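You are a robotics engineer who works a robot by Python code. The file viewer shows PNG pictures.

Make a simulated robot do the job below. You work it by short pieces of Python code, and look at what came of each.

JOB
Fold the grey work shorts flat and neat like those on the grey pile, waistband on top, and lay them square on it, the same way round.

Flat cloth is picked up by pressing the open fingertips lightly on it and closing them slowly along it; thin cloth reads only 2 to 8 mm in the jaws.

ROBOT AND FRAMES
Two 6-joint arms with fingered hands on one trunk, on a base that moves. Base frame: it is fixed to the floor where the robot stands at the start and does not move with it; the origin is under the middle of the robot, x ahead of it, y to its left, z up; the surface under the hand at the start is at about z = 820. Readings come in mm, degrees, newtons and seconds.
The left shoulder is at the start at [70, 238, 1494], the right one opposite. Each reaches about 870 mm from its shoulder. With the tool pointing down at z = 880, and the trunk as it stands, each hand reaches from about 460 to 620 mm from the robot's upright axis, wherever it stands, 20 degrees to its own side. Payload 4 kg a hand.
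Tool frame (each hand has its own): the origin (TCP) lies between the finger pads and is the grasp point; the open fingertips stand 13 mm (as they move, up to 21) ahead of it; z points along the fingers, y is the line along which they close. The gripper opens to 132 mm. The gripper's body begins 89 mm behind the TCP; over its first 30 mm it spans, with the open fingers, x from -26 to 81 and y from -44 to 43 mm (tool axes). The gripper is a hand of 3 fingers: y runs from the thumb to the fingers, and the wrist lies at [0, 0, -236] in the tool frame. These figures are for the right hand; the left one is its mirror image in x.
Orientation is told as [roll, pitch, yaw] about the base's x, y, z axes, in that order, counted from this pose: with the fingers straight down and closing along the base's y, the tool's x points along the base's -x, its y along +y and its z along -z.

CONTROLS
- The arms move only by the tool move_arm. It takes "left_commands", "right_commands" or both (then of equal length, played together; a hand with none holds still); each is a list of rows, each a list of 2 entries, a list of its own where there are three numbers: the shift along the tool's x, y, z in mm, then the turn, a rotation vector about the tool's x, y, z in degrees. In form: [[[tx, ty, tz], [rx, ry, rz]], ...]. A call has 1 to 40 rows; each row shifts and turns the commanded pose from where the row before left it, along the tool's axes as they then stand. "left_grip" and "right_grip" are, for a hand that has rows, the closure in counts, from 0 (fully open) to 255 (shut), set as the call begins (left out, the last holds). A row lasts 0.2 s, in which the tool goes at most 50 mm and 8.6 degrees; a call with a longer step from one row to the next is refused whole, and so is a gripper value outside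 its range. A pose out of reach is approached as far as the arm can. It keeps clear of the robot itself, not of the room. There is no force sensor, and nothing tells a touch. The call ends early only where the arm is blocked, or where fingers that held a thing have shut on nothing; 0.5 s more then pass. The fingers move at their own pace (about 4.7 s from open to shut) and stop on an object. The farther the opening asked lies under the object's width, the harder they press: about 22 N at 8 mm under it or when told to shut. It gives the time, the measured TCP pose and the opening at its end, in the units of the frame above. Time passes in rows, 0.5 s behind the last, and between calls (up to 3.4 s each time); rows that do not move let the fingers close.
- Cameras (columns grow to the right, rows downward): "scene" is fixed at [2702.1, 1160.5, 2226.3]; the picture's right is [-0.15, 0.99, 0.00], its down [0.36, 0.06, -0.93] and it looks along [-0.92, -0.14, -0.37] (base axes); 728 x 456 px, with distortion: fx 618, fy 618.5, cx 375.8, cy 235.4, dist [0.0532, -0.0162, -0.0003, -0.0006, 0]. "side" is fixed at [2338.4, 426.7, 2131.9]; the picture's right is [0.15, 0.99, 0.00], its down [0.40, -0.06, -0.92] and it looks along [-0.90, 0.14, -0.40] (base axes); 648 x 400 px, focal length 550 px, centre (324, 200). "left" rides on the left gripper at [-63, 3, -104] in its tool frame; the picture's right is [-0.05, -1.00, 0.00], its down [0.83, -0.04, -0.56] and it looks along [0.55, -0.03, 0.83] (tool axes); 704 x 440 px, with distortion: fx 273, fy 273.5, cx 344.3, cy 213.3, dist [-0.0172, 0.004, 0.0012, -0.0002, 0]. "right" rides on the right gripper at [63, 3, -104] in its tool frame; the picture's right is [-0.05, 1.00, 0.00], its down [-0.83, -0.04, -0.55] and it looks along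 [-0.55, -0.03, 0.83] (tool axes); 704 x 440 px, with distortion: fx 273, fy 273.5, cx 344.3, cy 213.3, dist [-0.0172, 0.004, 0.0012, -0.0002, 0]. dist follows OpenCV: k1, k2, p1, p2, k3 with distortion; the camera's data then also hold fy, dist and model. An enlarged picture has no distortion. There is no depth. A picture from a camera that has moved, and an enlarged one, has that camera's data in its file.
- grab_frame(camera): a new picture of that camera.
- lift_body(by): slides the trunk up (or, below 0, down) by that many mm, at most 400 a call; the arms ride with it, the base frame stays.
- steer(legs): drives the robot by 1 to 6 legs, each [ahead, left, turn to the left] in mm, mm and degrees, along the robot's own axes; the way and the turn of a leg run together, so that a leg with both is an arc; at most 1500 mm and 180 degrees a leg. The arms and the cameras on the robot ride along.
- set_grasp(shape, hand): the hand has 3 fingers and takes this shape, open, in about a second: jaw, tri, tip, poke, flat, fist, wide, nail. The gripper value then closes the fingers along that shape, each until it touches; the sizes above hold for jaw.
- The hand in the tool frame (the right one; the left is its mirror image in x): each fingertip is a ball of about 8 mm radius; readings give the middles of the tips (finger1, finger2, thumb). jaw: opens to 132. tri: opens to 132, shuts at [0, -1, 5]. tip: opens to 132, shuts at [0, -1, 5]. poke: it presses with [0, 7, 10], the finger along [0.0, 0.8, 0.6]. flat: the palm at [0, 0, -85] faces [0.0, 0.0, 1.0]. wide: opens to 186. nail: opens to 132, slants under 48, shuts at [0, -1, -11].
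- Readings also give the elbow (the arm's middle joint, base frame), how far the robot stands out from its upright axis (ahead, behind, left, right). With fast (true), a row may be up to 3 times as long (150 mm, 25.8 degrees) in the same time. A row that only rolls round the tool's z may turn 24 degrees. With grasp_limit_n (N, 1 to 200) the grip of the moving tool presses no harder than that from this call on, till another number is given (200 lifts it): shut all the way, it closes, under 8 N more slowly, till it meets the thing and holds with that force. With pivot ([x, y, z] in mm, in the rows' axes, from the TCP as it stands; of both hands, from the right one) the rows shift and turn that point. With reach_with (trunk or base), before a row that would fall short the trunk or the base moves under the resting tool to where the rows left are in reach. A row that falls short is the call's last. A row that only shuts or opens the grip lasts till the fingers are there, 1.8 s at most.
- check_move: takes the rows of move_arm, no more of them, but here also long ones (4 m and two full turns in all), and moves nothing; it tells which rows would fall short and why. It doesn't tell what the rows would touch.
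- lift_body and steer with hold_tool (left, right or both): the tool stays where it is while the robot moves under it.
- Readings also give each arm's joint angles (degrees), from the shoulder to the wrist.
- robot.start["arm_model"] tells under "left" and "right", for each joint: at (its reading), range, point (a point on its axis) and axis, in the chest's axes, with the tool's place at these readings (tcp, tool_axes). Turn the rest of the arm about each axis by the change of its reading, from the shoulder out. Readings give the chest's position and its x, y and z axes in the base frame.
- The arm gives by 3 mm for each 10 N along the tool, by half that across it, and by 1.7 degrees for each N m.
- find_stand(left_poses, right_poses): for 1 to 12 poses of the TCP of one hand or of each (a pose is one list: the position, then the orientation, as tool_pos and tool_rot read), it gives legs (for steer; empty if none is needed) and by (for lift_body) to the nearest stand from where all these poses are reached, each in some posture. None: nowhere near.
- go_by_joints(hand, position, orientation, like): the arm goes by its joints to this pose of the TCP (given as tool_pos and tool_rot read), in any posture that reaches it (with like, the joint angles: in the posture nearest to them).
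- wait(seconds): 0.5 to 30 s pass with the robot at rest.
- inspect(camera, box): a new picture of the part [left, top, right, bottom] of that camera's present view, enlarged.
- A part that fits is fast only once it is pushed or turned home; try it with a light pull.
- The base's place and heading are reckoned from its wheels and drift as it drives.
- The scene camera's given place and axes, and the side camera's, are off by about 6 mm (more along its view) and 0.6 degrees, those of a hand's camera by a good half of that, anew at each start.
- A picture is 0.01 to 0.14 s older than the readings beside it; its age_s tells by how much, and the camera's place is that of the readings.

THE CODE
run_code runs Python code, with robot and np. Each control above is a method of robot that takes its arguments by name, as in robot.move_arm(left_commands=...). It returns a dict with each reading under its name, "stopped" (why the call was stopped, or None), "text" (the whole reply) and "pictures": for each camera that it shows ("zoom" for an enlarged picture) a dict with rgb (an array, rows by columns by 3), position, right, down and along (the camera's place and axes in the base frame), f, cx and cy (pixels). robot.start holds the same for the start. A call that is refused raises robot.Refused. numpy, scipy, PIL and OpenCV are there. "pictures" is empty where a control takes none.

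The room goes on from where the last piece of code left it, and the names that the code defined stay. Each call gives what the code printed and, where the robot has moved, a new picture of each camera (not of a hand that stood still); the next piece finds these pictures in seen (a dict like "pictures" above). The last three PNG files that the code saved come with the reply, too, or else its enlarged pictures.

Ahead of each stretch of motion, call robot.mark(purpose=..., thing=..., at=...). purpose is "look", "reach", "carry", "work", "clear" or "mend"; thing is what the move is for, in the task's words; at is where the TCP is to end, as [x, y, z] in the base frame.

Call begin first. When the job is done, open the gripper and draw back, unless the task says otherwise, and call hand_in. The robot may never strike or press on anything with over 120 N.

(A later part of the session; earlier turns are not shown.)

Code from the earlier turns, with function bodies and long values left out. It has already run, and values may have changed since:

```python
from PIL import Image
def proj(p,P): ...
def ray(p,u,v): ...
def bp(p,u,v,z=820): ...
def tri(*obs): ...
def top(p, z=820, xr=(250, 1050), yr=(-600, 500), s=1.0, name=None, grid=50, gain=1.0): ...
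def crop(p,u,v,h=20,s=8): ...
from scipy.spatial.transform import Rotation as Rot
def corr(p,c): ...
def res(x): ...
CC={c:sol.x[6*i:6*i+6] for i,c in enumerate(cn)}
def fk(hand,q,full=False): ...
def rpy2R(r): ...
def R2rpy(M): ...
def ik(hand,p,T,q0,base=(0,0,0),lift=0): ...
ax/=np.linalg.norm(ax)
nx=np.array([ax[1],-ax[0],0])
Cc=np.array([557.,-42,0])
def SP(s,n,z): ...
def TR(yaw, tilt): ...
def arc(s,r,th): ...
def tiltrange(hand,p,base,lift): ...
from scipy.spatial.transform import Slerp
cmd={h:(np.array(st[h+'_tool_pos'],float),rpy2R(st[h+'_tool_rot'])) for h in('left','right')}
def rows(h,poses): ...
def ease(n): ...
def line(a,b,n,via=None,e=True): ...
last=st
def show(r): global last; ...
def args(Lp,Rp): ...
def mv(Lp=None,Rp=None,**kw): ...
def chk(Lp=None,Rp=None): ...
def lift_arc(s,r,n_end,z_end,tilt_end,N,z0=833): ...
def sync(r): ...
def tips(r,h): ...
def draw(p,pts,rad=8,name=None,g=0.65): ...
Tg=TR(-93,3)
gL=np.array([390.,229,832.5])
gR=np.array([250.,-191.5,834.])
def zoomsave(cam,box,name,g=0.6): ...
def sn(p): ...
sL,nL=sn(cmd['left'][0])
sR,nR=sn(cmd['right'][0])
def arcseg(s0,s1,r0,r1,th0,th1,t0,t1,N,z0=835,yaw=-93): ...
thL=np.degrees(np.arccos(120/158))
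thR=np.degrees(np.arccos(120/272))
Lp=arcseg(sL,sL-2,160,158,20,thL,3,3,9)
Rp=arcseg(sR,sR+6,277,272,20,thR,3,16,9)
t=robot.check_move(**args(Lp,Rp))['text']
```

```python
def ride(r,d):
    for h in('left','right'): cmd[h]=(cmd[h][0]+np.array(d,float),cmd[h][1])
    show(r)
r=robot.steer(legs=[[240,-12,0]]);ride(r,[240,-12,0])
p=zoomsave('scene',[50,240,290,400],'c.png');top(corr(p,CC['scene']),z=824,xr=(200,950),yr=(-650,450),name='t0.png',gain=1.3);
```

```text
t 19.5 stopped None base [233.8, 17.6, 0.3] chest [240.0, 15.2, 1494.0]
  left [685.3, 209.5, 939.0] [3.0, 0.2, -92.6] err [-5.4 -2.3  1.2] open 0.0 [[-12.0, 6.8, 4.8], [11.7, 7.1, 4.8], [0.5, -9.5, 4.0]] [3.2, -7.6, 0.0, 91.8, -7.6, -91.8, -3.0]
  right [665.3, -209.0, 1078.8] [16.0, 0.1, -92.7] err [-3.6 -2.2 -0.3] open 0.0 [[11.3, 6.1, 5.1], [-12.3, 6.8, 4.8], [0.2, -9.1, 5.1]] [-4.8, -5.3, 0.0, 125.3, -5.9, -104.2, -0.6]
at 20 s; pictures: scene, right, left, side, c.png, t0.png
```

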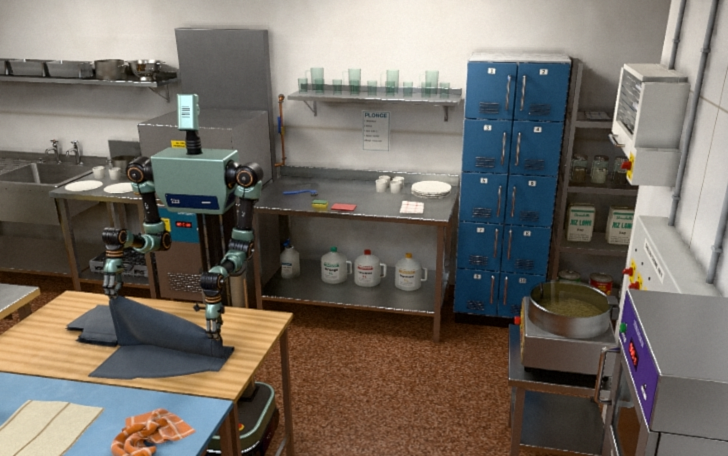

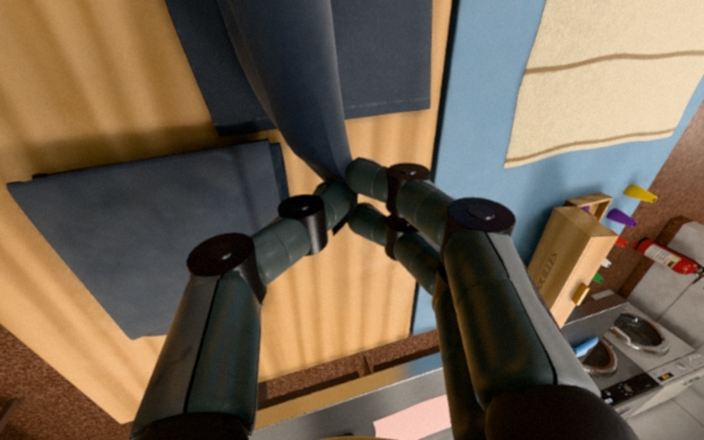

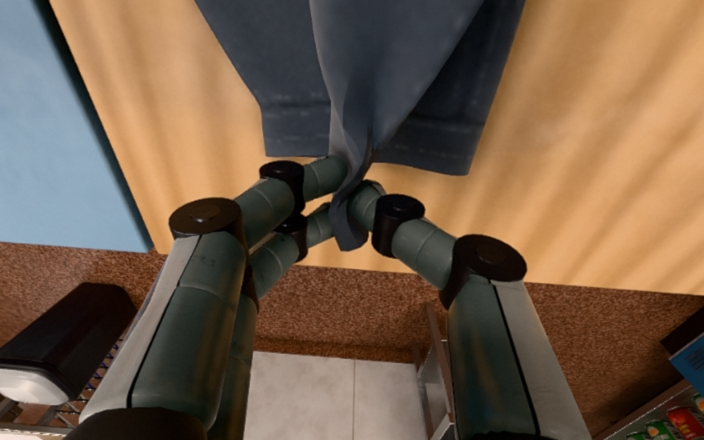

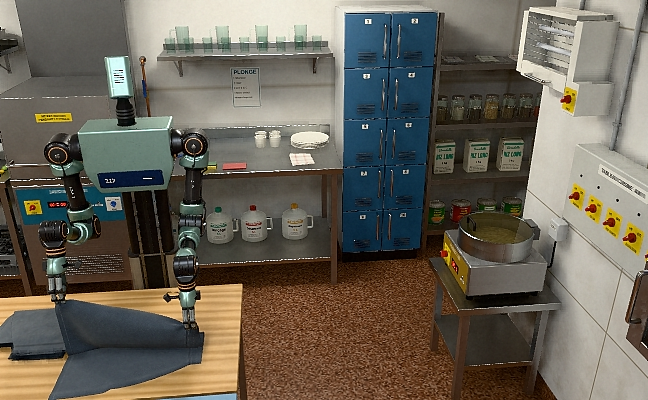

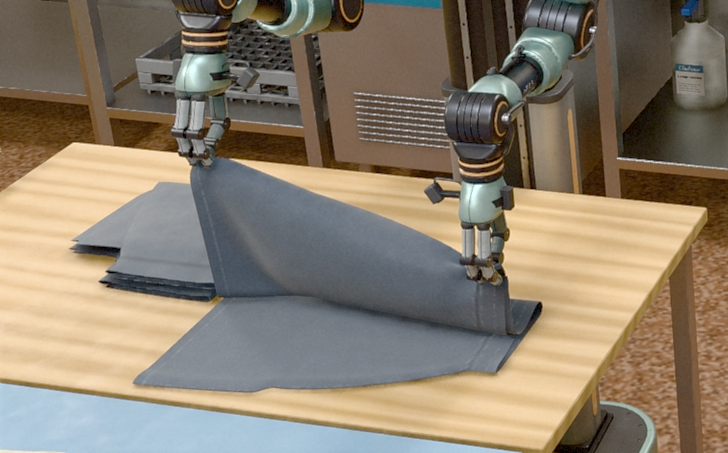

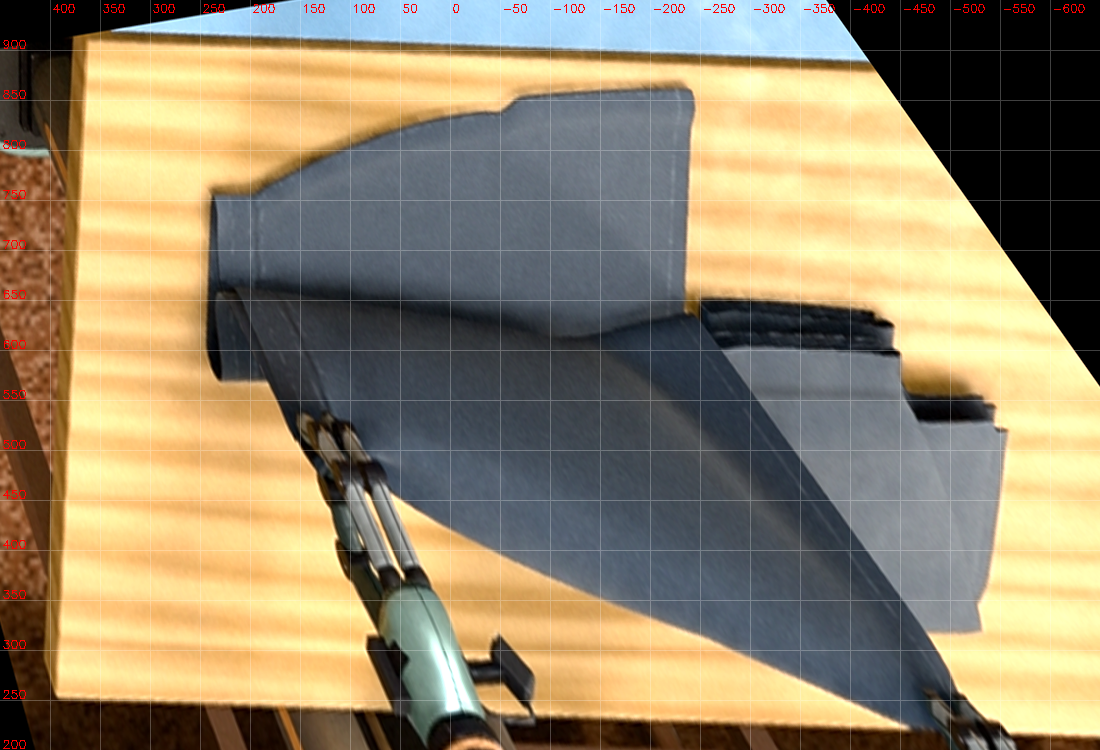

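```python
pa=corr(zoomsave('scene',[90,300,210,375],'a.png'),CC['scene']);pb=corr(zoomsave('side',[35,295,155,370],'b.png'),CC['side']);pc=zoomsave('right',[150,0,450,190],'c.png')
```

```text
at 21 s; pictures: a.png, b.png, c.png
```

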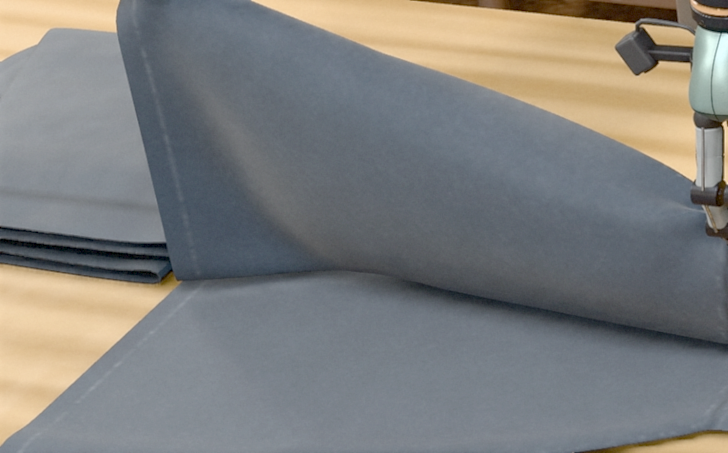

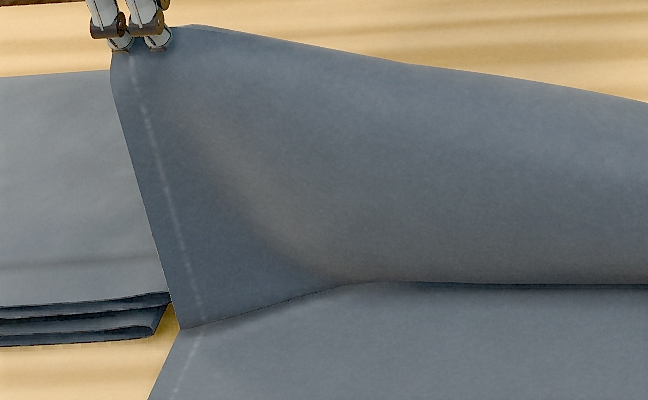

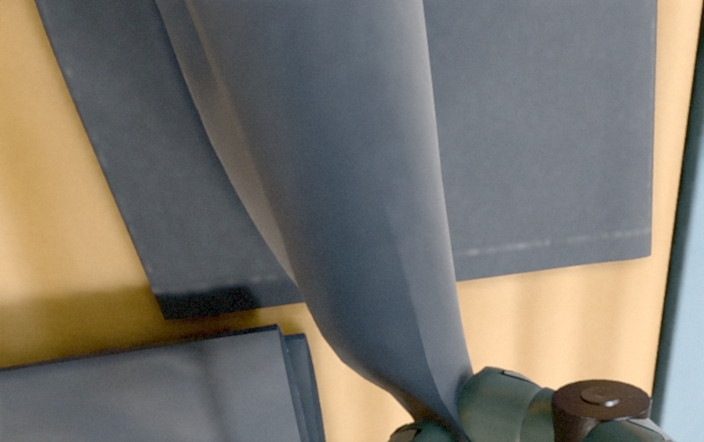

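```python
print('inner corner',tri((pa,177,281),(pb,181,328)), bp(pa,177,281,824).round(),bp(pb,181,328,824).round())
print('R: lower inner hem',bp(pc,165,319,822).round(1),'outer',bp(pc,651,256,824).round(1))
pl=seen['left'];print('L: far waist corner',bp(pl,266,157,828).round(1),'fold end',bp(pl,468,175,826).round(1))
print('thumb tips',tips(last,'right').round(1), 'by scene/side',tri((pb,158,40),(corr(p,CC['scene']),207,160)))
```

```text
inner corner (array([ 658.6, -228.7,  832.7]), [0.8, 0.8]) [ 647. -237.  824.] [ 646. -233.  824.]
R: lower inner hem [ 575.  -239.1  822. ] outer [ 860.5 -252.4  824. ]
L: far waist corner [755.9 234.4 828. ] fold end [583.7 246.3 826. ]
thumb tips [[ 673.1 -198.  1075.6]
 [ 672.6 -221.7 1076. ]
 [ 658.  -208.4 1071.4]] by scene/side (array([ 687.6, -191.1, 1080. ]), [1.2, 1.2])
at 21 s; pictures: none, as the robot has not moved
```

```python
from scipy.interpolate import PchipInterpolator
def spline(h,way,N,ts=None):
    # way: list of (pos, yaw, tilt); starts from the commanded pose
    P=np.array([cmd[h][0]]+[np.array(w[0],float) for w in way]);Rs=Rot.from_matrix([cmd[h][1]]+[w[1] for w in way])
    ts=np.linspace(0,1,len(P)) if ts is None else np.r_[0,np.array(ts,float)/ts[-1]]
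    f=PchipInterpolator(ts,P);sl=Slerp(ts,Rs)
    return [(f(t),sl(min(t,1)).as_matrix()) for t in np.arange(1,N+1)/N]
sync(last)
ts=[5,8,10,12,14,17]
Rp=spline('right',[([580,-203,1084],TR(-93,22)),([563,-202,1080],TR(-93,23)),([572,-203,1060],TR(-93,21)),([597,-205,1040],TR(-93,18)),([635,-208,1016],TR(-93,14)),([690,-212,980],TR(-93,10))],17,ts)
Lp=spline('left',[([640,211,960],TR(-93,5)),([628,211,966],TR(-93,6)),([630,211,960],TR(-93,5)),([638,211,952],TR(-93,4)),([652,211,944],TR(-93,2)),([672,210,932],TR(-93,0))],17,ts)
print([round(float(np.linalg.norm(a[0]-b[0]))) for a,b in zip(Lp,Rp)])
t=robot.check_move(**args(Lp,Rp))['text'];print(t)
if t.startswith('every'):
    r=mv(Lp,Rp)
    pa=corr(zoomsave('scene',[70,270,250,385],'a.png'),CC['scene']);pb=corr(zoomsave('side',[35,285,215,400],'b.png'),CC['side'])
```

```text
t 19.5 stopped None base [233.8, 17.6, 0.3] chest [240.0, 15.2, 1494.0]
  left [685.3, 209.5, 939.0] [3.0, 0.2, -92.6] err [0. 0. 0.] open 0.0 [[-12.0, 6.8, 4.8], [11.7, 7.1, 4.8], [0.5, -9.5, 4.0]] [3.2, -7.6, 0.0, 91.8, -7.6, -91.8, -3.0]
  right [665.3, -209.0, 1078.8] [16.0, 0.1, -92.7] err [0. 0. 0.] open 0.0 [[11.3, 6.1, 5.1], [-12.3, 6.8, 4.8], [0.2, -9.1, 5.1]] [-4.8, -5.3, 0.0, 125.3, -5.9, -104.2, -0.6]
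[440, 439, 438, 437, 436, 435, 434, 433, 432, 430, 428, 427, 426, 425, 425, 425, 425]
right hand would fall short: row 3, 4, 5, 6, 7, 8 (row 3: the arm would meet the robot's body; short by 10.0 mm and 1.0 degrees; another posture of the arm reaches the last pose; with reach_with the robot looks for a place from which the rows are in reach)
left fingertips at the last pose, as now bent (base frame): [[677.0, 198.0, 927.0], [679.0, 222.0, 927.0], [662.0, 211.0, 928.0]]
right fingertips at the last pose, as now bent (base frame): [[696.0, -200.0, 977.0], [695.0, -224.0, 977.0], [681.0, -212.0, 974.0]]
at 21 s; pictures: scene, side
```

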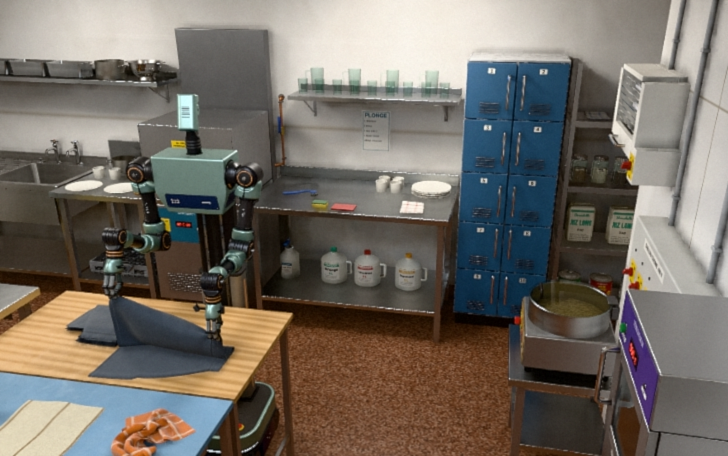

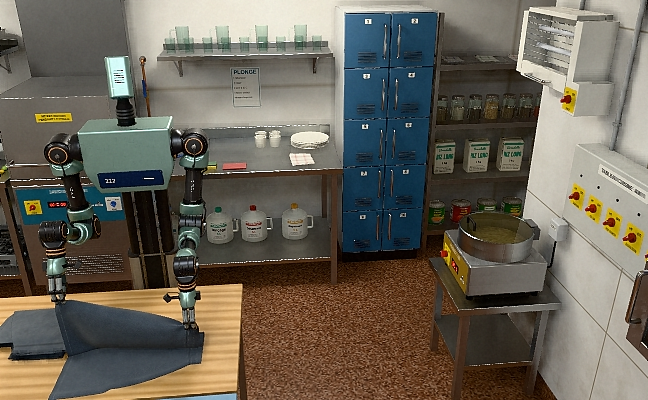

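```python
def TRR(yaw,tilt,lean=0): # lean>0: fingers point toward the tool's +x side
    return TR(yaw,tilt)@Rot.from_euler('y',lean,degrees=True).as_matrix()
print(TRR(-93,0,10).round(2))
def mk(tl,ln,dy):
    return spline('right',[([580,-205+dy,1082],TRR(-93,tl,ln)),([563,-205+dy,1079],TRR(-93,tl,ln)),([572,-206+dy,1060],TRR(-93,tl-1,ln)),([597,-208+dy,1040],TRR(-93,tl-3,ln*.8)),([635,-211,1016],TRR(-93,10,ln*.5)),([690,-215,980],TRR(-93,8,0))],17,ts)
for tl,ln,dy in[(14,0,-4),(14,4,-4),(16,6,-4),(20,6,-4)]:
    Rp=mk(tl,ln,dy);print(tl,ln,dy,ik('right',*Rp[7],last['right_joint angles'],(237,16,0.1)));print(robot.check_move(**args(Lp,Rp))['text'].split('\n')[0][:170])
```

```text
[[ 0.05  1.    0.01]
 [ 0.98 -0.05  0.17]
 [ 0.17  0.   -0.98]]
14 0 -4 (array([ -22.2,  -10.7,    0. ,  139.8,   -9.6, -103. ,   -5.5]), 0.0)
every row is in reach
14 4 -4 (array([ -22.2,   -1. ,    0. ,  140. ,    2.5, -103.8,    3. ]), 0.0)
every row is in reach
16 6 -4 (array([ -24.2,    3.6,    0. ,  140.7,    8. , -100. ,    6.8]), 0.0)
every row is in reach
20 6 -4 (array([-28.1,   3.3,   0. , 142.1,   7.1, -93.7,   5.9]), 0.0)
every row is in reach
at 21 s; pictures: scene, side
```

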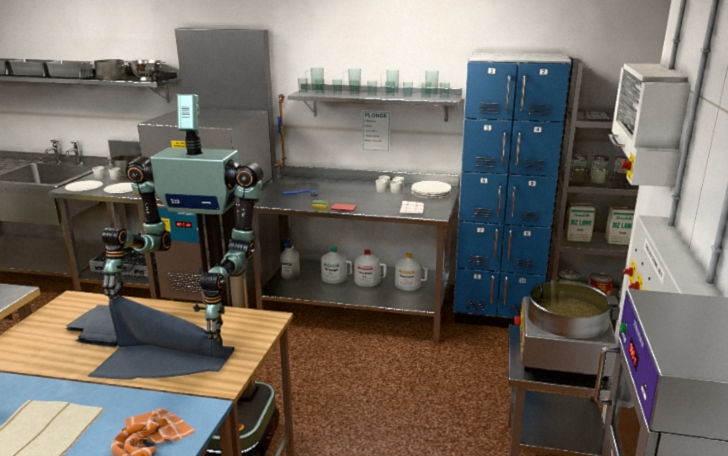

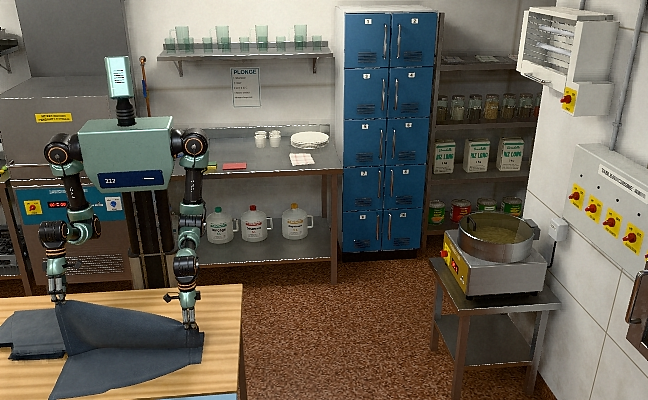

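```python
Rp=mk(13,2,-4)
Lp=spline('left',[([640,214,958],TR(-93,4)),([628,215,963],TR(-93,4)),([630,215,958],TR(-93,4)),([638,215,951],TR(-93,3)),([652,214,944],TR(-93,2)),([672,213,932],TR(-93,0))],17,ts)
t=robot.check_move(**args(Lp,Rp))['text'];print(t)
if t.startswith('every'):
    r=mv(Lp,Rp)
    pa=corr(zoomsave('scene',[70,270,250,385],'a.png'),CC['scene']);pb=corr(zoomsave('side',[35,285,215,400],'b.png'),CC['side'])
```

```text
every row is in reach
left fingertips at the last pose, as now bent (base frame): [[678.0, 201.0, 927.0], [679.0, 225.0, 927.0], [662.0, 214.0, 928.0]]
right fingertips at the last pose, as now bent (base frame): [[696.0, -204.0, 977.0], [695.0, -228.0, 977.0], [681.0, -215.0, 974.0]]
t 24.7 stopped None base [233.7, 17.7, 0.3] chest [237.6, 15.3, 1494.1]
  left [670.5, 213.9, 932.7] [0.2, 0.1, -93.1] err [-1.5  0.9  0.7] open 0.0 [[-12.0, 6.8, 4.8], [12.8, 6.6, 4.9], [0.5, -9.5, 4.0]] [3.0, -6.8, 0.0, 91.0, -6.9, -93.6, -3.4]
  right [688.7, -215.0, 981.2] [8.3, 0.3, -93.0] err [-1.3  0.   1.2] open 0.0 [[11.3, 6.1, 5.1], [-12.3, 6.8, 4.8], [0.2, -9.1, 5.1]] [0.5, -1.3, 0.0, 102.5, -1.5, -94.7, 2.9]
at 25 s; pictures: scene, right, left, side, a.png, b.png
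```

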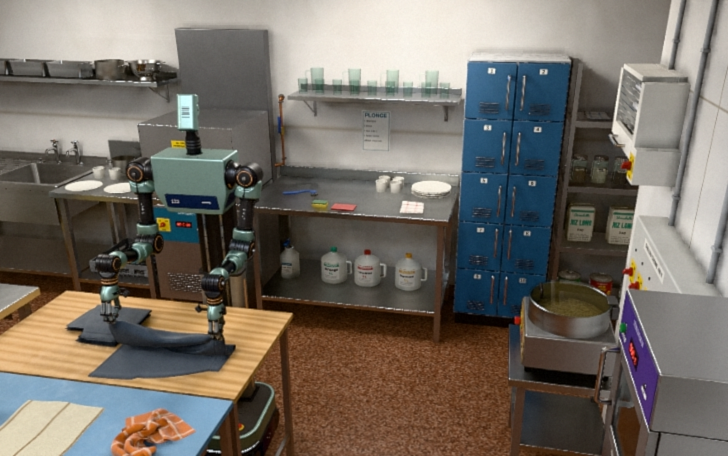

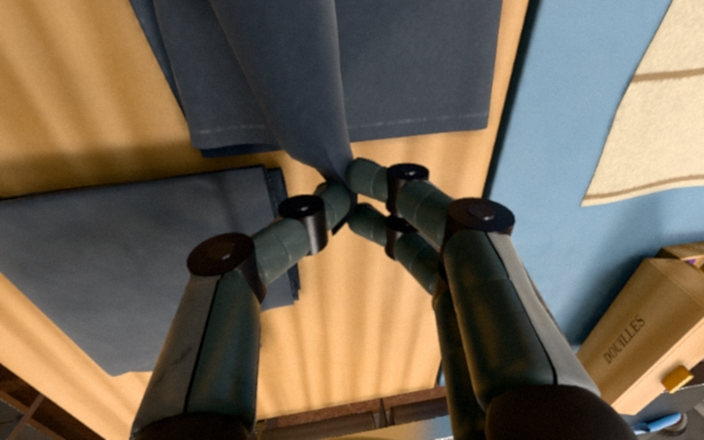

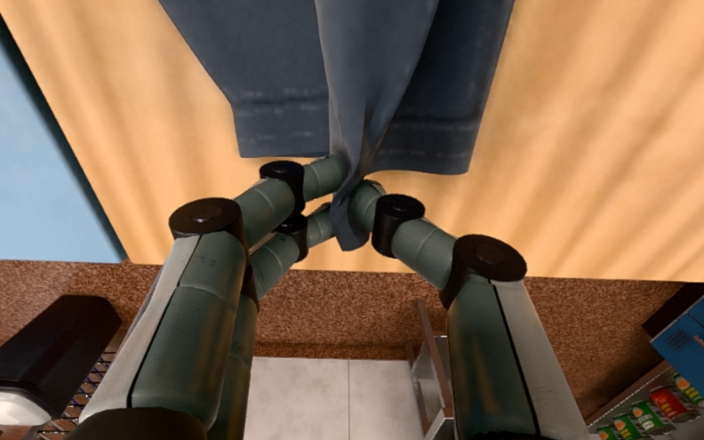

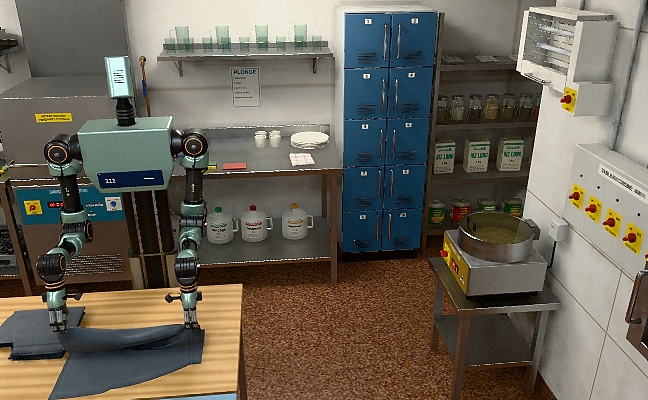

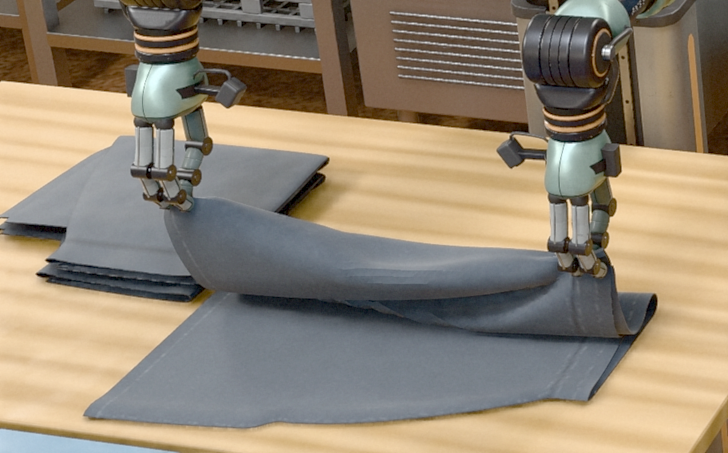

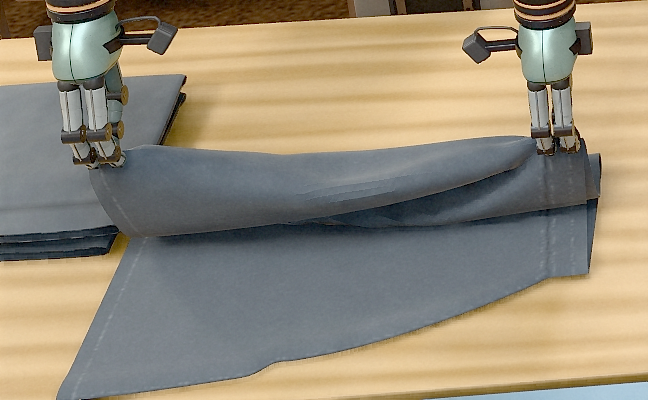

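```python
for lift in(-70,-110,-150):
    print(lift,tiltrange('right',np.array([816,-222,845.]),(237,16,0),lift),tiltrange('left',np.array([718,211,845.]),(237,16,0),lift))
Rp=spline('right',[([750,-219,945],TR(-93,4)),([803,-223,918],TR(-93,0))],7)
Lp=spline('left',[([690,213,924],TR(-93,-3)),([704,212,916],TR(-93,-7))],7)
t=robot.check_move(**args(Lp,Rp))['text'];print(t)
if t.startswith('every'):
    r=mv(Lp,Rp)
    r=robot.lift_body(by=-55);ride(r,[0,0,-55])
    pa=corr(zoomsave('scene',[70,290,250,400],'a.png'),CC['scene']);pb=corr(zoomsave('side',[35,285,215,400],'b.png'),CC['side'])
```

```text
-70 (0, 60) (-20, 60)
-110 (-10, 60) (-30, 60)
-150 (-10, 60) (-30, 60)
every row is in reach
left fingertips at the last pose, as now bent (base frame): [[709.0, 200.0, 911.0], [709.0, 224.0, 911.0], [694.0, 213.0, 914.0]]
right fingertips at the last pose, as now bent (base frame): [[808.0, -212.0, 914.0], [807.0, -235.0, 914.0], [793.0, -223.0, 914.0]]
t 27.1 stopped None base [233.7, 17.7, 0.3] chest [240.6, 15.3, 1494.0]
  left [704.2, 212.5, 916.6] [-6.7, -0.1, -93.0] err [0.2 0.5 0.6] open 0.0 [[-12.0, 6.8, 4.8], [12.8, 6.6, 4.9], [0.5, -9.5, 4.0]] [14.5, -5.7, 0.0, 73.7, -5.6, -94.7, -1.6]
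  right [802.6, -222.2, 918.0] [0.0, 0.3, -93.0] err [-0.4  0.8  0. ] open 0.0 [[11.3, 6.1, 5.1], [-12.3, 6.8, 4.8], [0.2, -9.1, 5.1]] [29.5, 0.3, 0.0, 52.5, 0.6, -81.8, 3.0]
t 28.4 stopped None base [233.7, 17.7, 0.3] chest [238.8, 15.2, 1439.4]
  left [703.0, 212.5, 862.6] [-6.7, -0.1, -93.0] err [-1.   0.5  1.6] open 0.0 [[-12.0, 6.8, 4.8], [12.5, 5.5, 4.1], [0.5, -9.5, 4.0]] [14.5, -5.7, 0.0, 73.6, -5.6, -94.8, -1.6]
  right [801.5, -222.8, 864.0] [0.1, 0.3, -93.0] err [-1.5  0.2  1. ] open 0.0 [[11.3, 6.1, 5.1], [-12.3, 6.8, 4.8], [0.2, -9.1, 5.1]] [29.5, 0.4, 0.0, 52.6, 0.6, -81.7, 2.9]
at 28 s; pictures: scene, right, left, side, a.png, b.png
```

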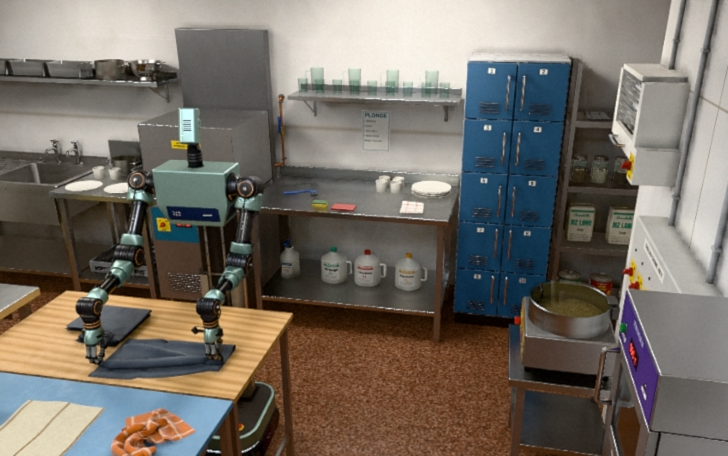

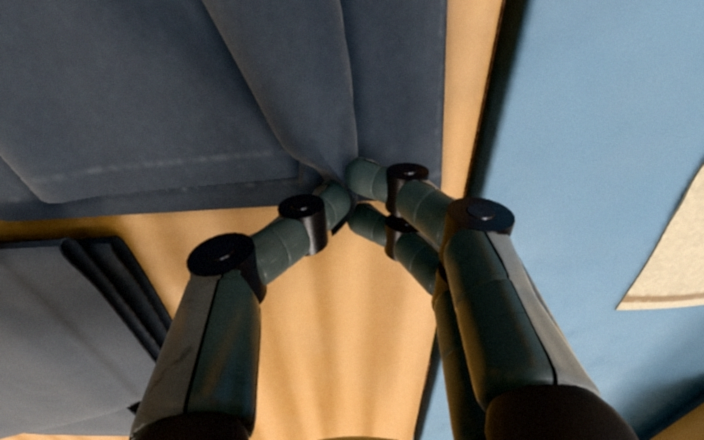

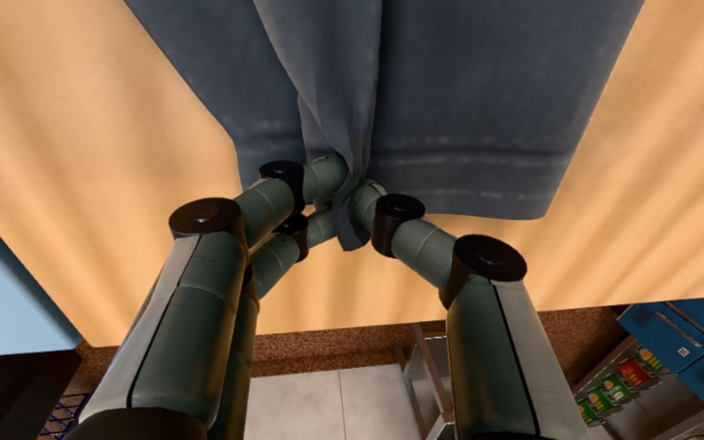

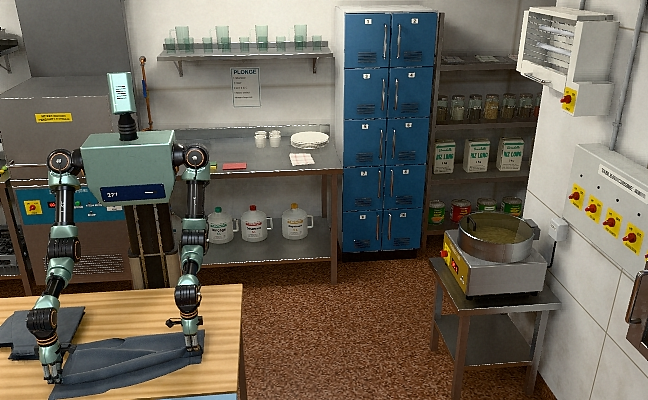

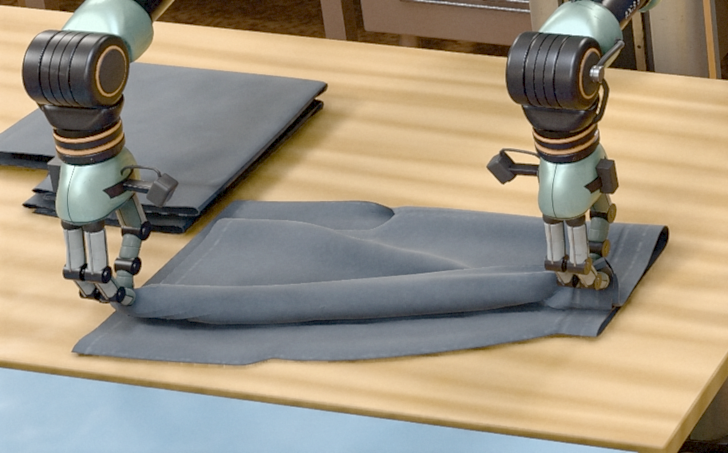

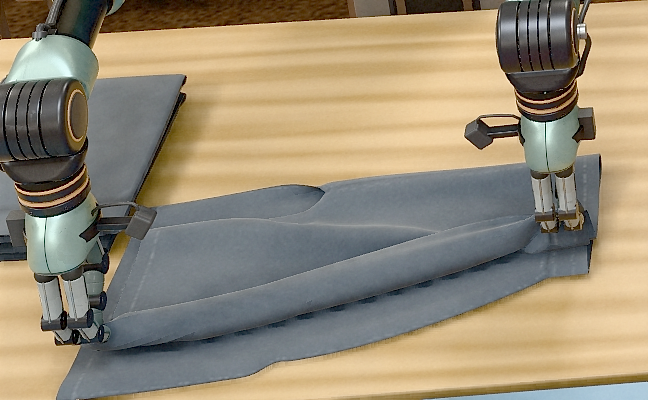

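```python
top(pa,z=830,xr=(500,920),yr=(-320,320),s=1.8,name='t0.png',gain=1.6)
Image.fromarray((255*(seen['right']['rgb']/255.)**0.5).astype(np.uint8)).resize((1408,880),Image.BICUBIC).save('a.png')
Image.fromarray((255*(seen['left']['rgb']/255.)**0.5).astype(np.uint8)).resize((1408,880),Image.BICUBIC).save('b.png')
```

```text
at 28 s; pictures: t0.png, a.png, b.png
```

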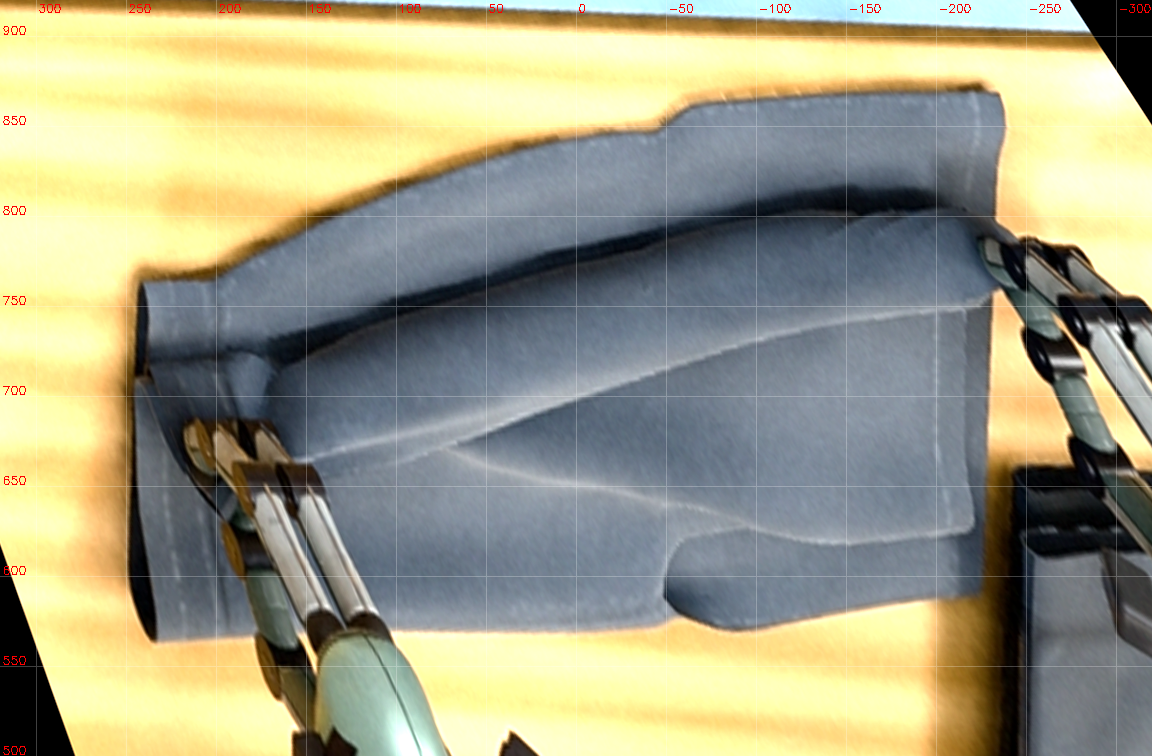

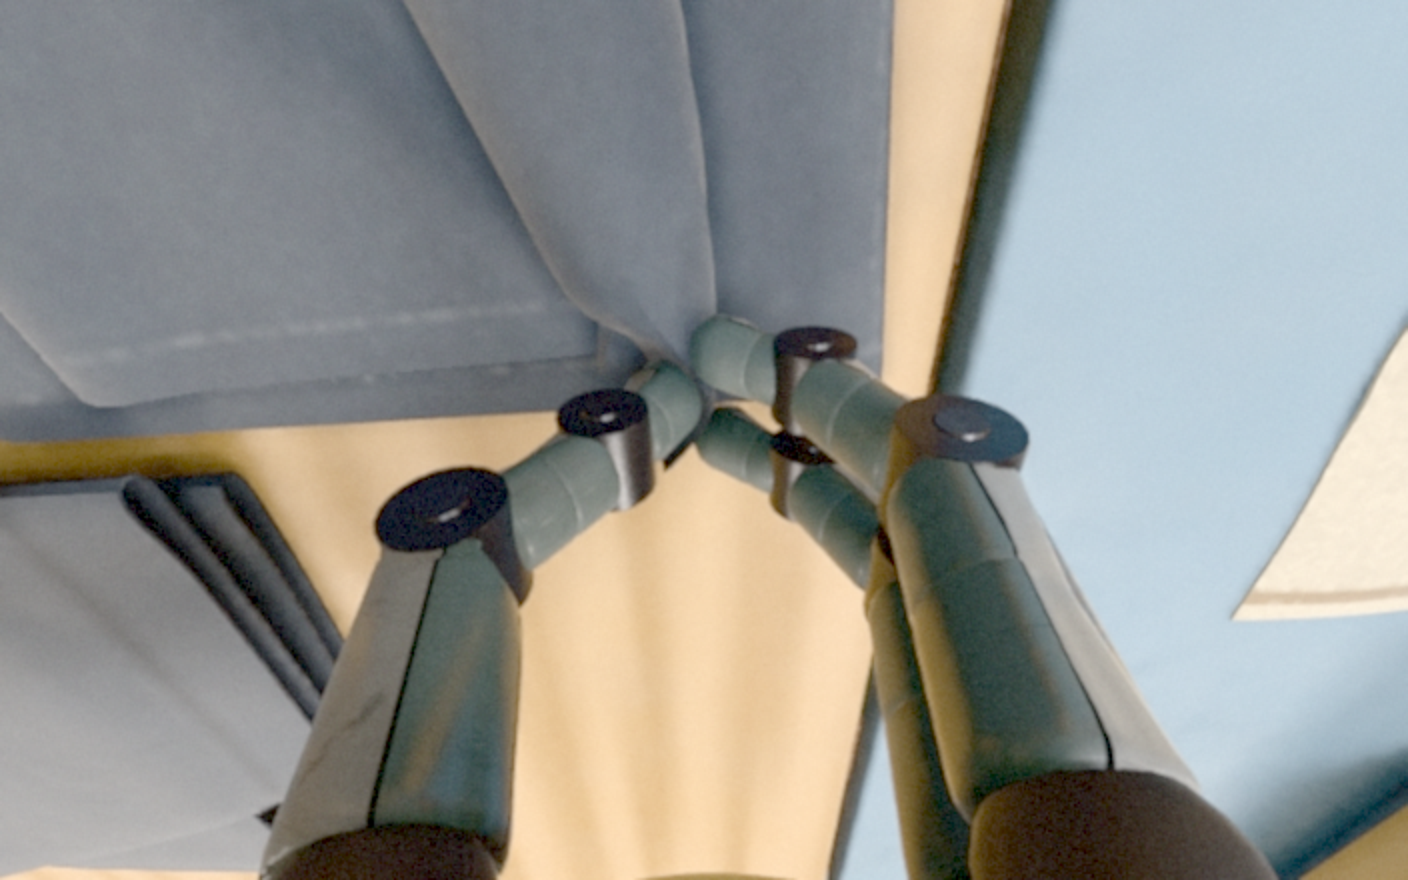

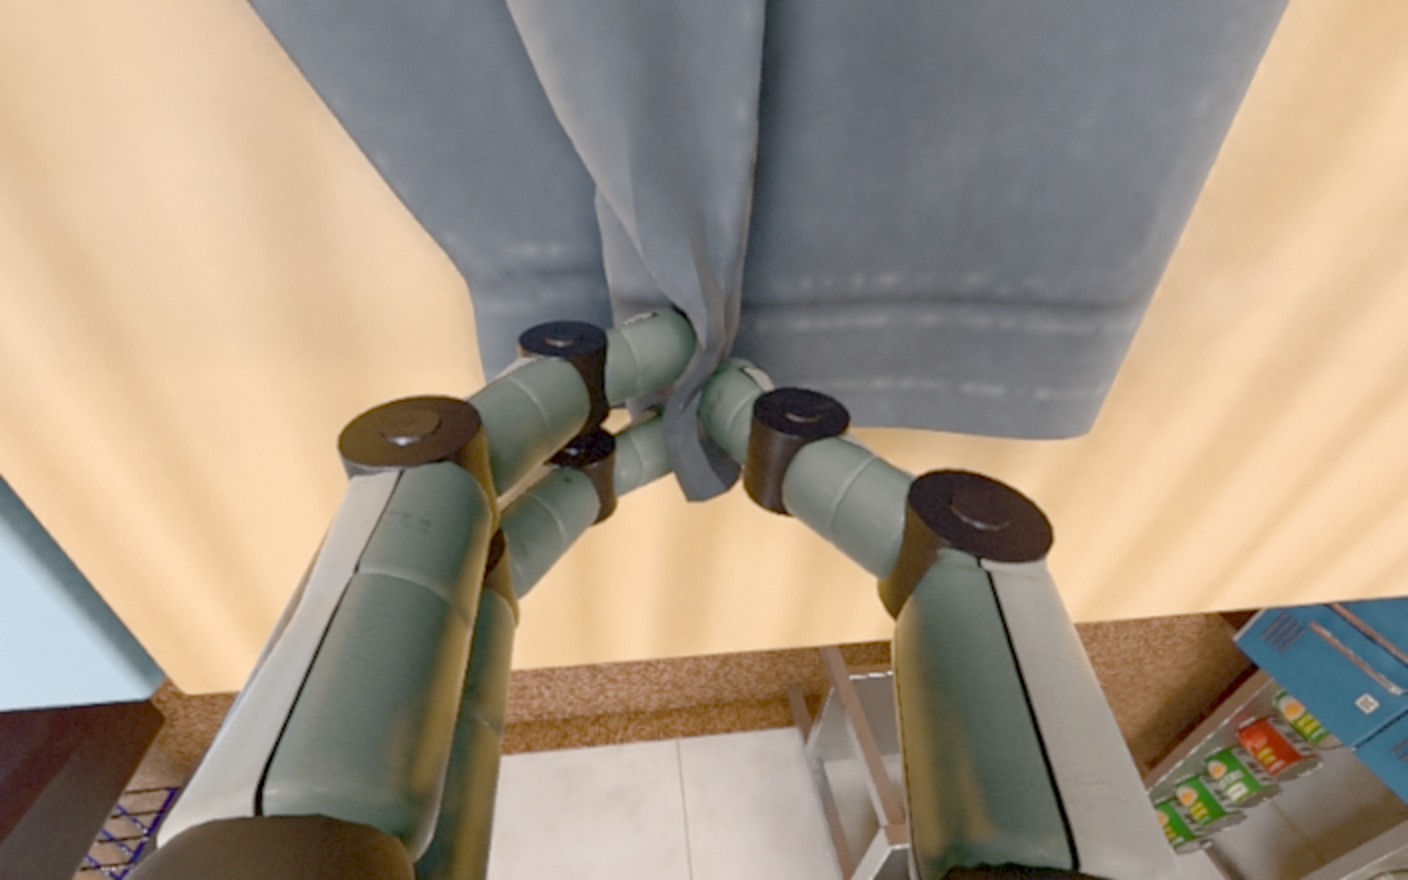

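```python
for P in([548,-207,1112],[560,-207,1100],[575,-208,1085]):
    print(P)
    for ln in(0,10,20,30):
        o=[]
        for tl in(0,10,20,30):
            q,e=ik('right',np.array(P,float),TRR(-93,tl,ln),[-20,0,0,135,0,-100,0],(237,16,0.1),0)
            o.append((tl,q[[0,1,3,5]].round().tolist()) if e<1 else (tl,'-',e))
        print('  ',ln,o)
print(tiltrange('left',np.array([570,217,992.]),(237,16,0),0),ik('left',np.array([570,217,992.]),TR(-93,0),[0,0,0,100,0,-100,0],(237,16,0)))
```

```text
[548, -207, 1112]
   0 [(0, '-', 22.3), (10, '-', 5.3), (20, '-', 23.9), (30, '-', 38.3)]
   10 [(0, '-', 11.5), (10, '-', 3.7), (20, '-', 22.4), (30, '-', 34.7)]
   20 [(0, [-15.0, 34.0, 136.0, -103.0]), (10, [-24.0, 42.0, 142.0, -87.0]), (20, '-', 9.6), (30, '-', 17.2)]
   30 [(0, [-21.0, 50.0, 132.0, -81.0]), (10, [-32.0, 64.0, 137.0, -58.0]), (20, [-49.0, 90.0, 140.0, -26.0]), (30, '-', 4.7)]
[560, -207, 1100]
   0 [(0, '-', 20.1), (10, [-17.0, -12.0, 141.0, -113.0]), (20, '-', 10.3), (30, '-', 22.3)]
   10 [(0, '-', 11.0), (10, [-18.0, 13.0, 141.0, -109.0]), (20, '-', 9.0), (30, '-', 19.9)]
   20 [(0, [-13.0, 29.0, 132.0, -105.0]), (10, [-22.0, 36.0, 138.0, -90.0]), (20, [-32.0, 42.0, 142.0, -73.0]), (30, '-', 4.8)]
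   30 [(0, [-18.0, 44.0, 129.0, -86.0]), (10, [-28.0, 53.0, 134.0, -67.0]), (20, [-38.0, 63.0, 137.0, -47.0]), (30, [-48.0, 69.0, 139.0, -31.0])]
[575, -208, 1085]
   0 [(0, '-', 18.2), (10, [-16.0, -10.0, 137.0, -111.0]), (20, [-25.0, -13.0, 141.0, -96.0]), (30, '-', 2.3)]
   10 [(0, '-', 8.8), (10, [-16.0, 12.0, 136.0, -107.0]), (20, [-26.0, 13.0, 141.0, -93.0]), (30, [-35.0, 12.0, 143.0, -76.0])]
   20 [(0, [-11.0, 26.0, 128.0, -106.0]), (10, [-19.0, 31.0, 134.0, -92.0]), (20, [-29.0, 35.0, 138.0, -76.0]), (30, [-38.0, 37.0, 140.0, -60.0])]
   30 [(0, [-15.0, 38.0, 124.0, -90.0]), (10, [-23.0, 45.0, 130.0, -74.0]), (20, [-33.0, 51.0, 133.0, -56.0]), (30, [-41.0, 54.0, 135.0, -41.0])]
(-10, 60) (array([ -14.1,   -9.8,    0. ,  118.3,   -9.8, -103.9,   -7.8]), 0.0)
at 28 s; pictures: none, as the robot has not moved
```

```python
Cc=np.array([554.,-48,0])
robot.mark(purpose='mend',thing='tucked-under leg of the shorts: lift it free and lay it again',at=[550,-209,1106])
r=robot.lift_body(by=55);ride(r,[0,0,55])
sL,nL=sn(cmd['left'][0]);sR,nR=sn(cmd['right'][0]);print(sL,nL,sR,nR)
def arc2(h,s1,r1,th1,T1,N):
    p0,T0=cmd[h];s0,n0=sn(p0);r0=np.hypot(n0,p0[2]-835);th0=np.arctan2(p0[2]-835,n0);sl=Slerp([0,1],Rot.from_matrix([T0,T1]));out=[]
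    for t in ease(N):
        t=min(t,1);th=th0+(np.radians(th1)-th0)*t;rr=r0+(r1-r0)*t
        out.append((SP(s0+(s1-s0)*t,rr*np.cos(th),835+rr*np.sin(th)),sl(t).as_matrix()))
    return out
Rp=arc2('right',-161,272,89,TRR(-93,6,16),16);Lp=arc2('left',267,155,88,TRR(-93,0,-5),16)
print([round(float(np.linalg.norm(a[0]-b[0]))) for a,b in zip(Lp,Rp)],Rp[-1][0],Lp[-1][0])
t=robot.check_move(**args(Lp,Rp))['text'];print(t)
if t.startswith('every'):
    r=mv(Lp,Rp)
    pa=corr(zoomsave('scene',[70,255,260,385],'a.png'),CC['scene']);pb=corr(zoomsave('side',[25,255,235,385],'b.png'),CC['side'])
```

```text
t 29.7 stopped None base [233.7, 17.7, 0.3] chest [239.8, 15.2, 1494.4]
  left [704.1, 212.2, 916.1] [-6.7, -0.1, -93.0] err [0.1 0.2 0.1] open 0.0 [[-12.0, 6.8, 4.8], [12.5, 5.5, 4.1], [0.5, -9.5, 4.0]] [14.7, -5.7, 0.0, 73.2, -5.6, -94.5, -1.6]
  right [802.4, -223.1, 917.5] [0.1, 0.3, -93.0] err [-0.6 -0.1 -0.5] open 0.0 [[11.3, 6.1, 5.1], [-12.3, 6.8, 4.8], [0.2, -9.1, 5.1]] [29.6, 0.4, 0.0, 52.1, 0.6, -81.5, 2.9]
267.448575727693 136.27640786735043 -161.81460870178594 257.76352032568127
[446, 446, 445, 445, 445, 445, 444, 444, 444, 444, 444, 444, 444, 444, 444, 444] [ 550.36823791 -209.0290186  1106.95857308] [573.28675568 218.35743448 989.90557819]
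every row is in reach
left fingertips at the last pose, as now bent (base frame): [[579.0, 206.0, 986.0], [579.0, 230.0, 985.0], [563.0, 219.0, 986.0]]
right fingertips at the last pose, as now bent (base frame): [[556.0, -197.0, 1106.0], [555.0, -220.0, 1100.0], [541.0, -208.0, 1102.0]]
t 33.7 stopped None base [233.7, 17.7, 0.3] chest [237.1, 14.9, 1494.4]
  left [572.5, 217.9, 990.2] [-0.1, -4.8, -92.7] err [-0.8 -0.5  0.3] open 0.0 [[-12.0, 6.8, 4.8], [12.3, 6.4, 4.1], [0.5, -9.5, 4.0]] [-13.4, -4.6, 0.0, 117.9, 0.4, -104.8, -3.9]
  right [549.2, -209.4, 1107.2] [6.4, 15.7, -91.3] err [-1.2 -0.4  0.2] open 0.0 [[11.3, 6.1, 5.1], [-12.3, 6.8, 4.8], [0.2, -9.1, 5.1]] [-19.0, 31.5, 0.0, 140.4, 43.8, -101.0, 32.0]
at 34 s; pictures: scene, right, left, side, a.png, b.png
```

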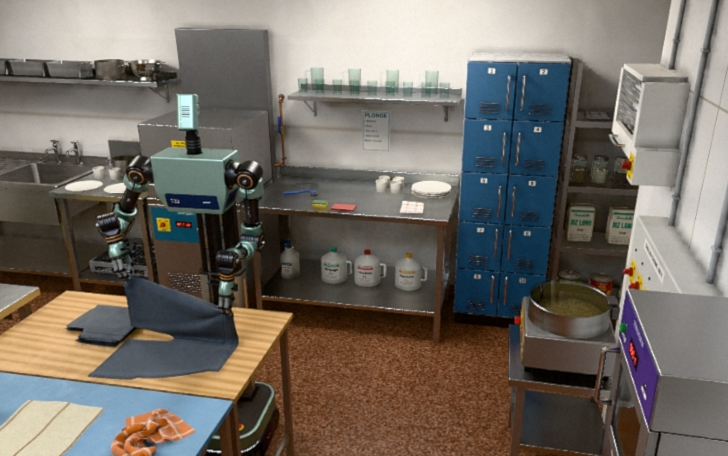

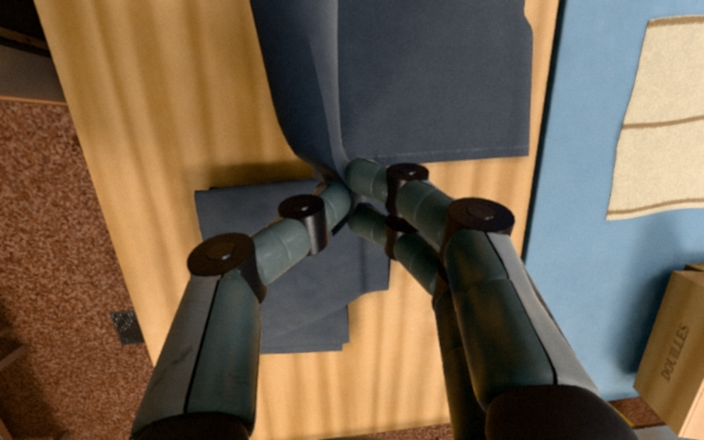

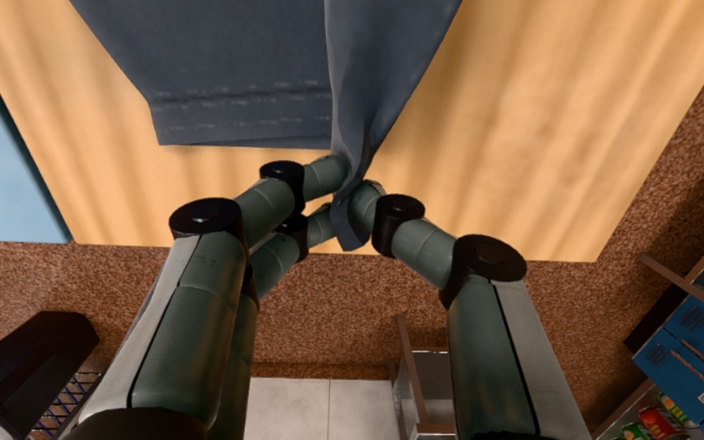

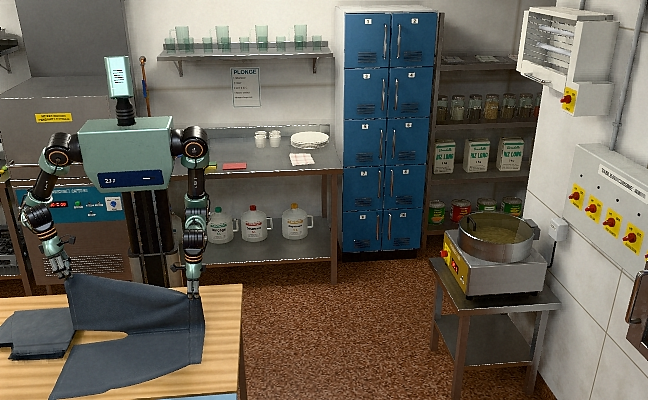

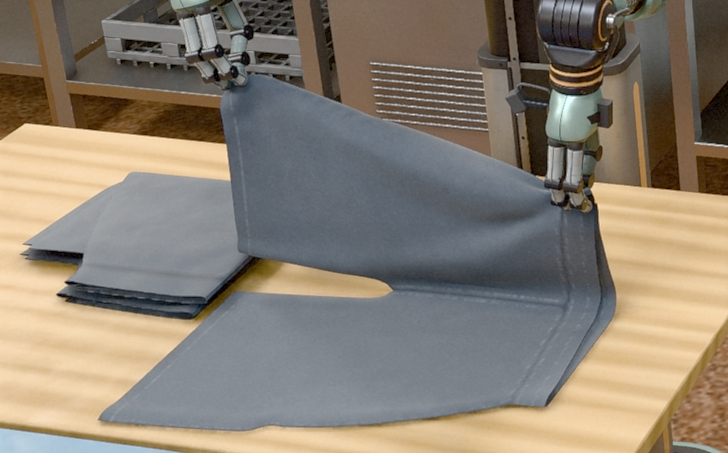

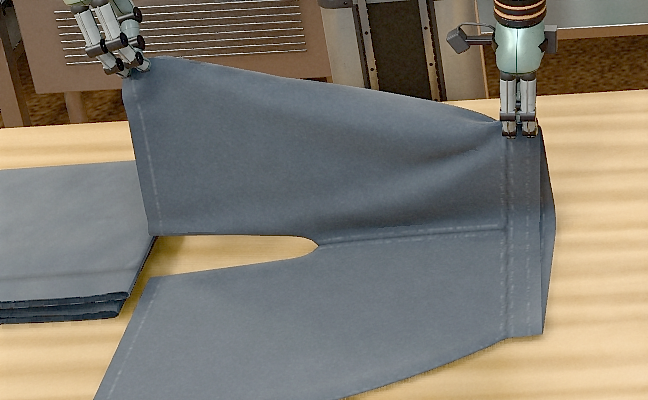

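```python
print('hanging corner',tri((pa,238,251),(pb,148,235)))
print('lower inner',tri((pa,234,292),(pb,149,277)),bp(pa,234,292,822).round(1))
print('crotch',tri((pa,393,291),(pb,319,246)))
print('far waist',tri((pa,547,405),(pb,542,333)),'outer hem',bp(pa,99,418,825).round(1))
print('fingertips L',tips(last,'left').round(1),tri((pa,559,196),(pb,509,130)),tri((pa,574,198),(pb,528,130)))
print('fingertips R',tips(last,'right').round(1),tri((pa,227,84),(pb,123,73)))
```

```text
hanging corner (array([ 566.9, -229. ,  872.4]), [1.2, 1.2])
lower inner (array([ 584.1, -231.9,  824.4]), [1.1, 1.1]) [ 582.5 -233.6  822. ]
crotch (array([551.6, -40.9, 824.5]), [0.2, 0.2])
far waist (array([749.9, 237.9, 822.1]), [0.1, 0.1]) outer hem [ 859.4 -239.9  825. ]
fingertips L [[578.7 205.2 986.4]
 [579.4 229.5 985.1]
 [563.  218.5 986.2]] (array([ 600.5,  207.9, 1003.9]), [1.4, 1.4]) (array([ 611.9,  231.1, 1009.4]), [1.6, 1.6])
fingertips R [[ 556.1 -197.5 1106. ]
 [ 556.2 -220.3 1100. ]
 [ 540.8 -207.4 1101.4]] (array([ 543.8, -224.9, 1086.4]), [0.8, 0.8])
at 34 s; pictures: none, as the robot has not moved
```

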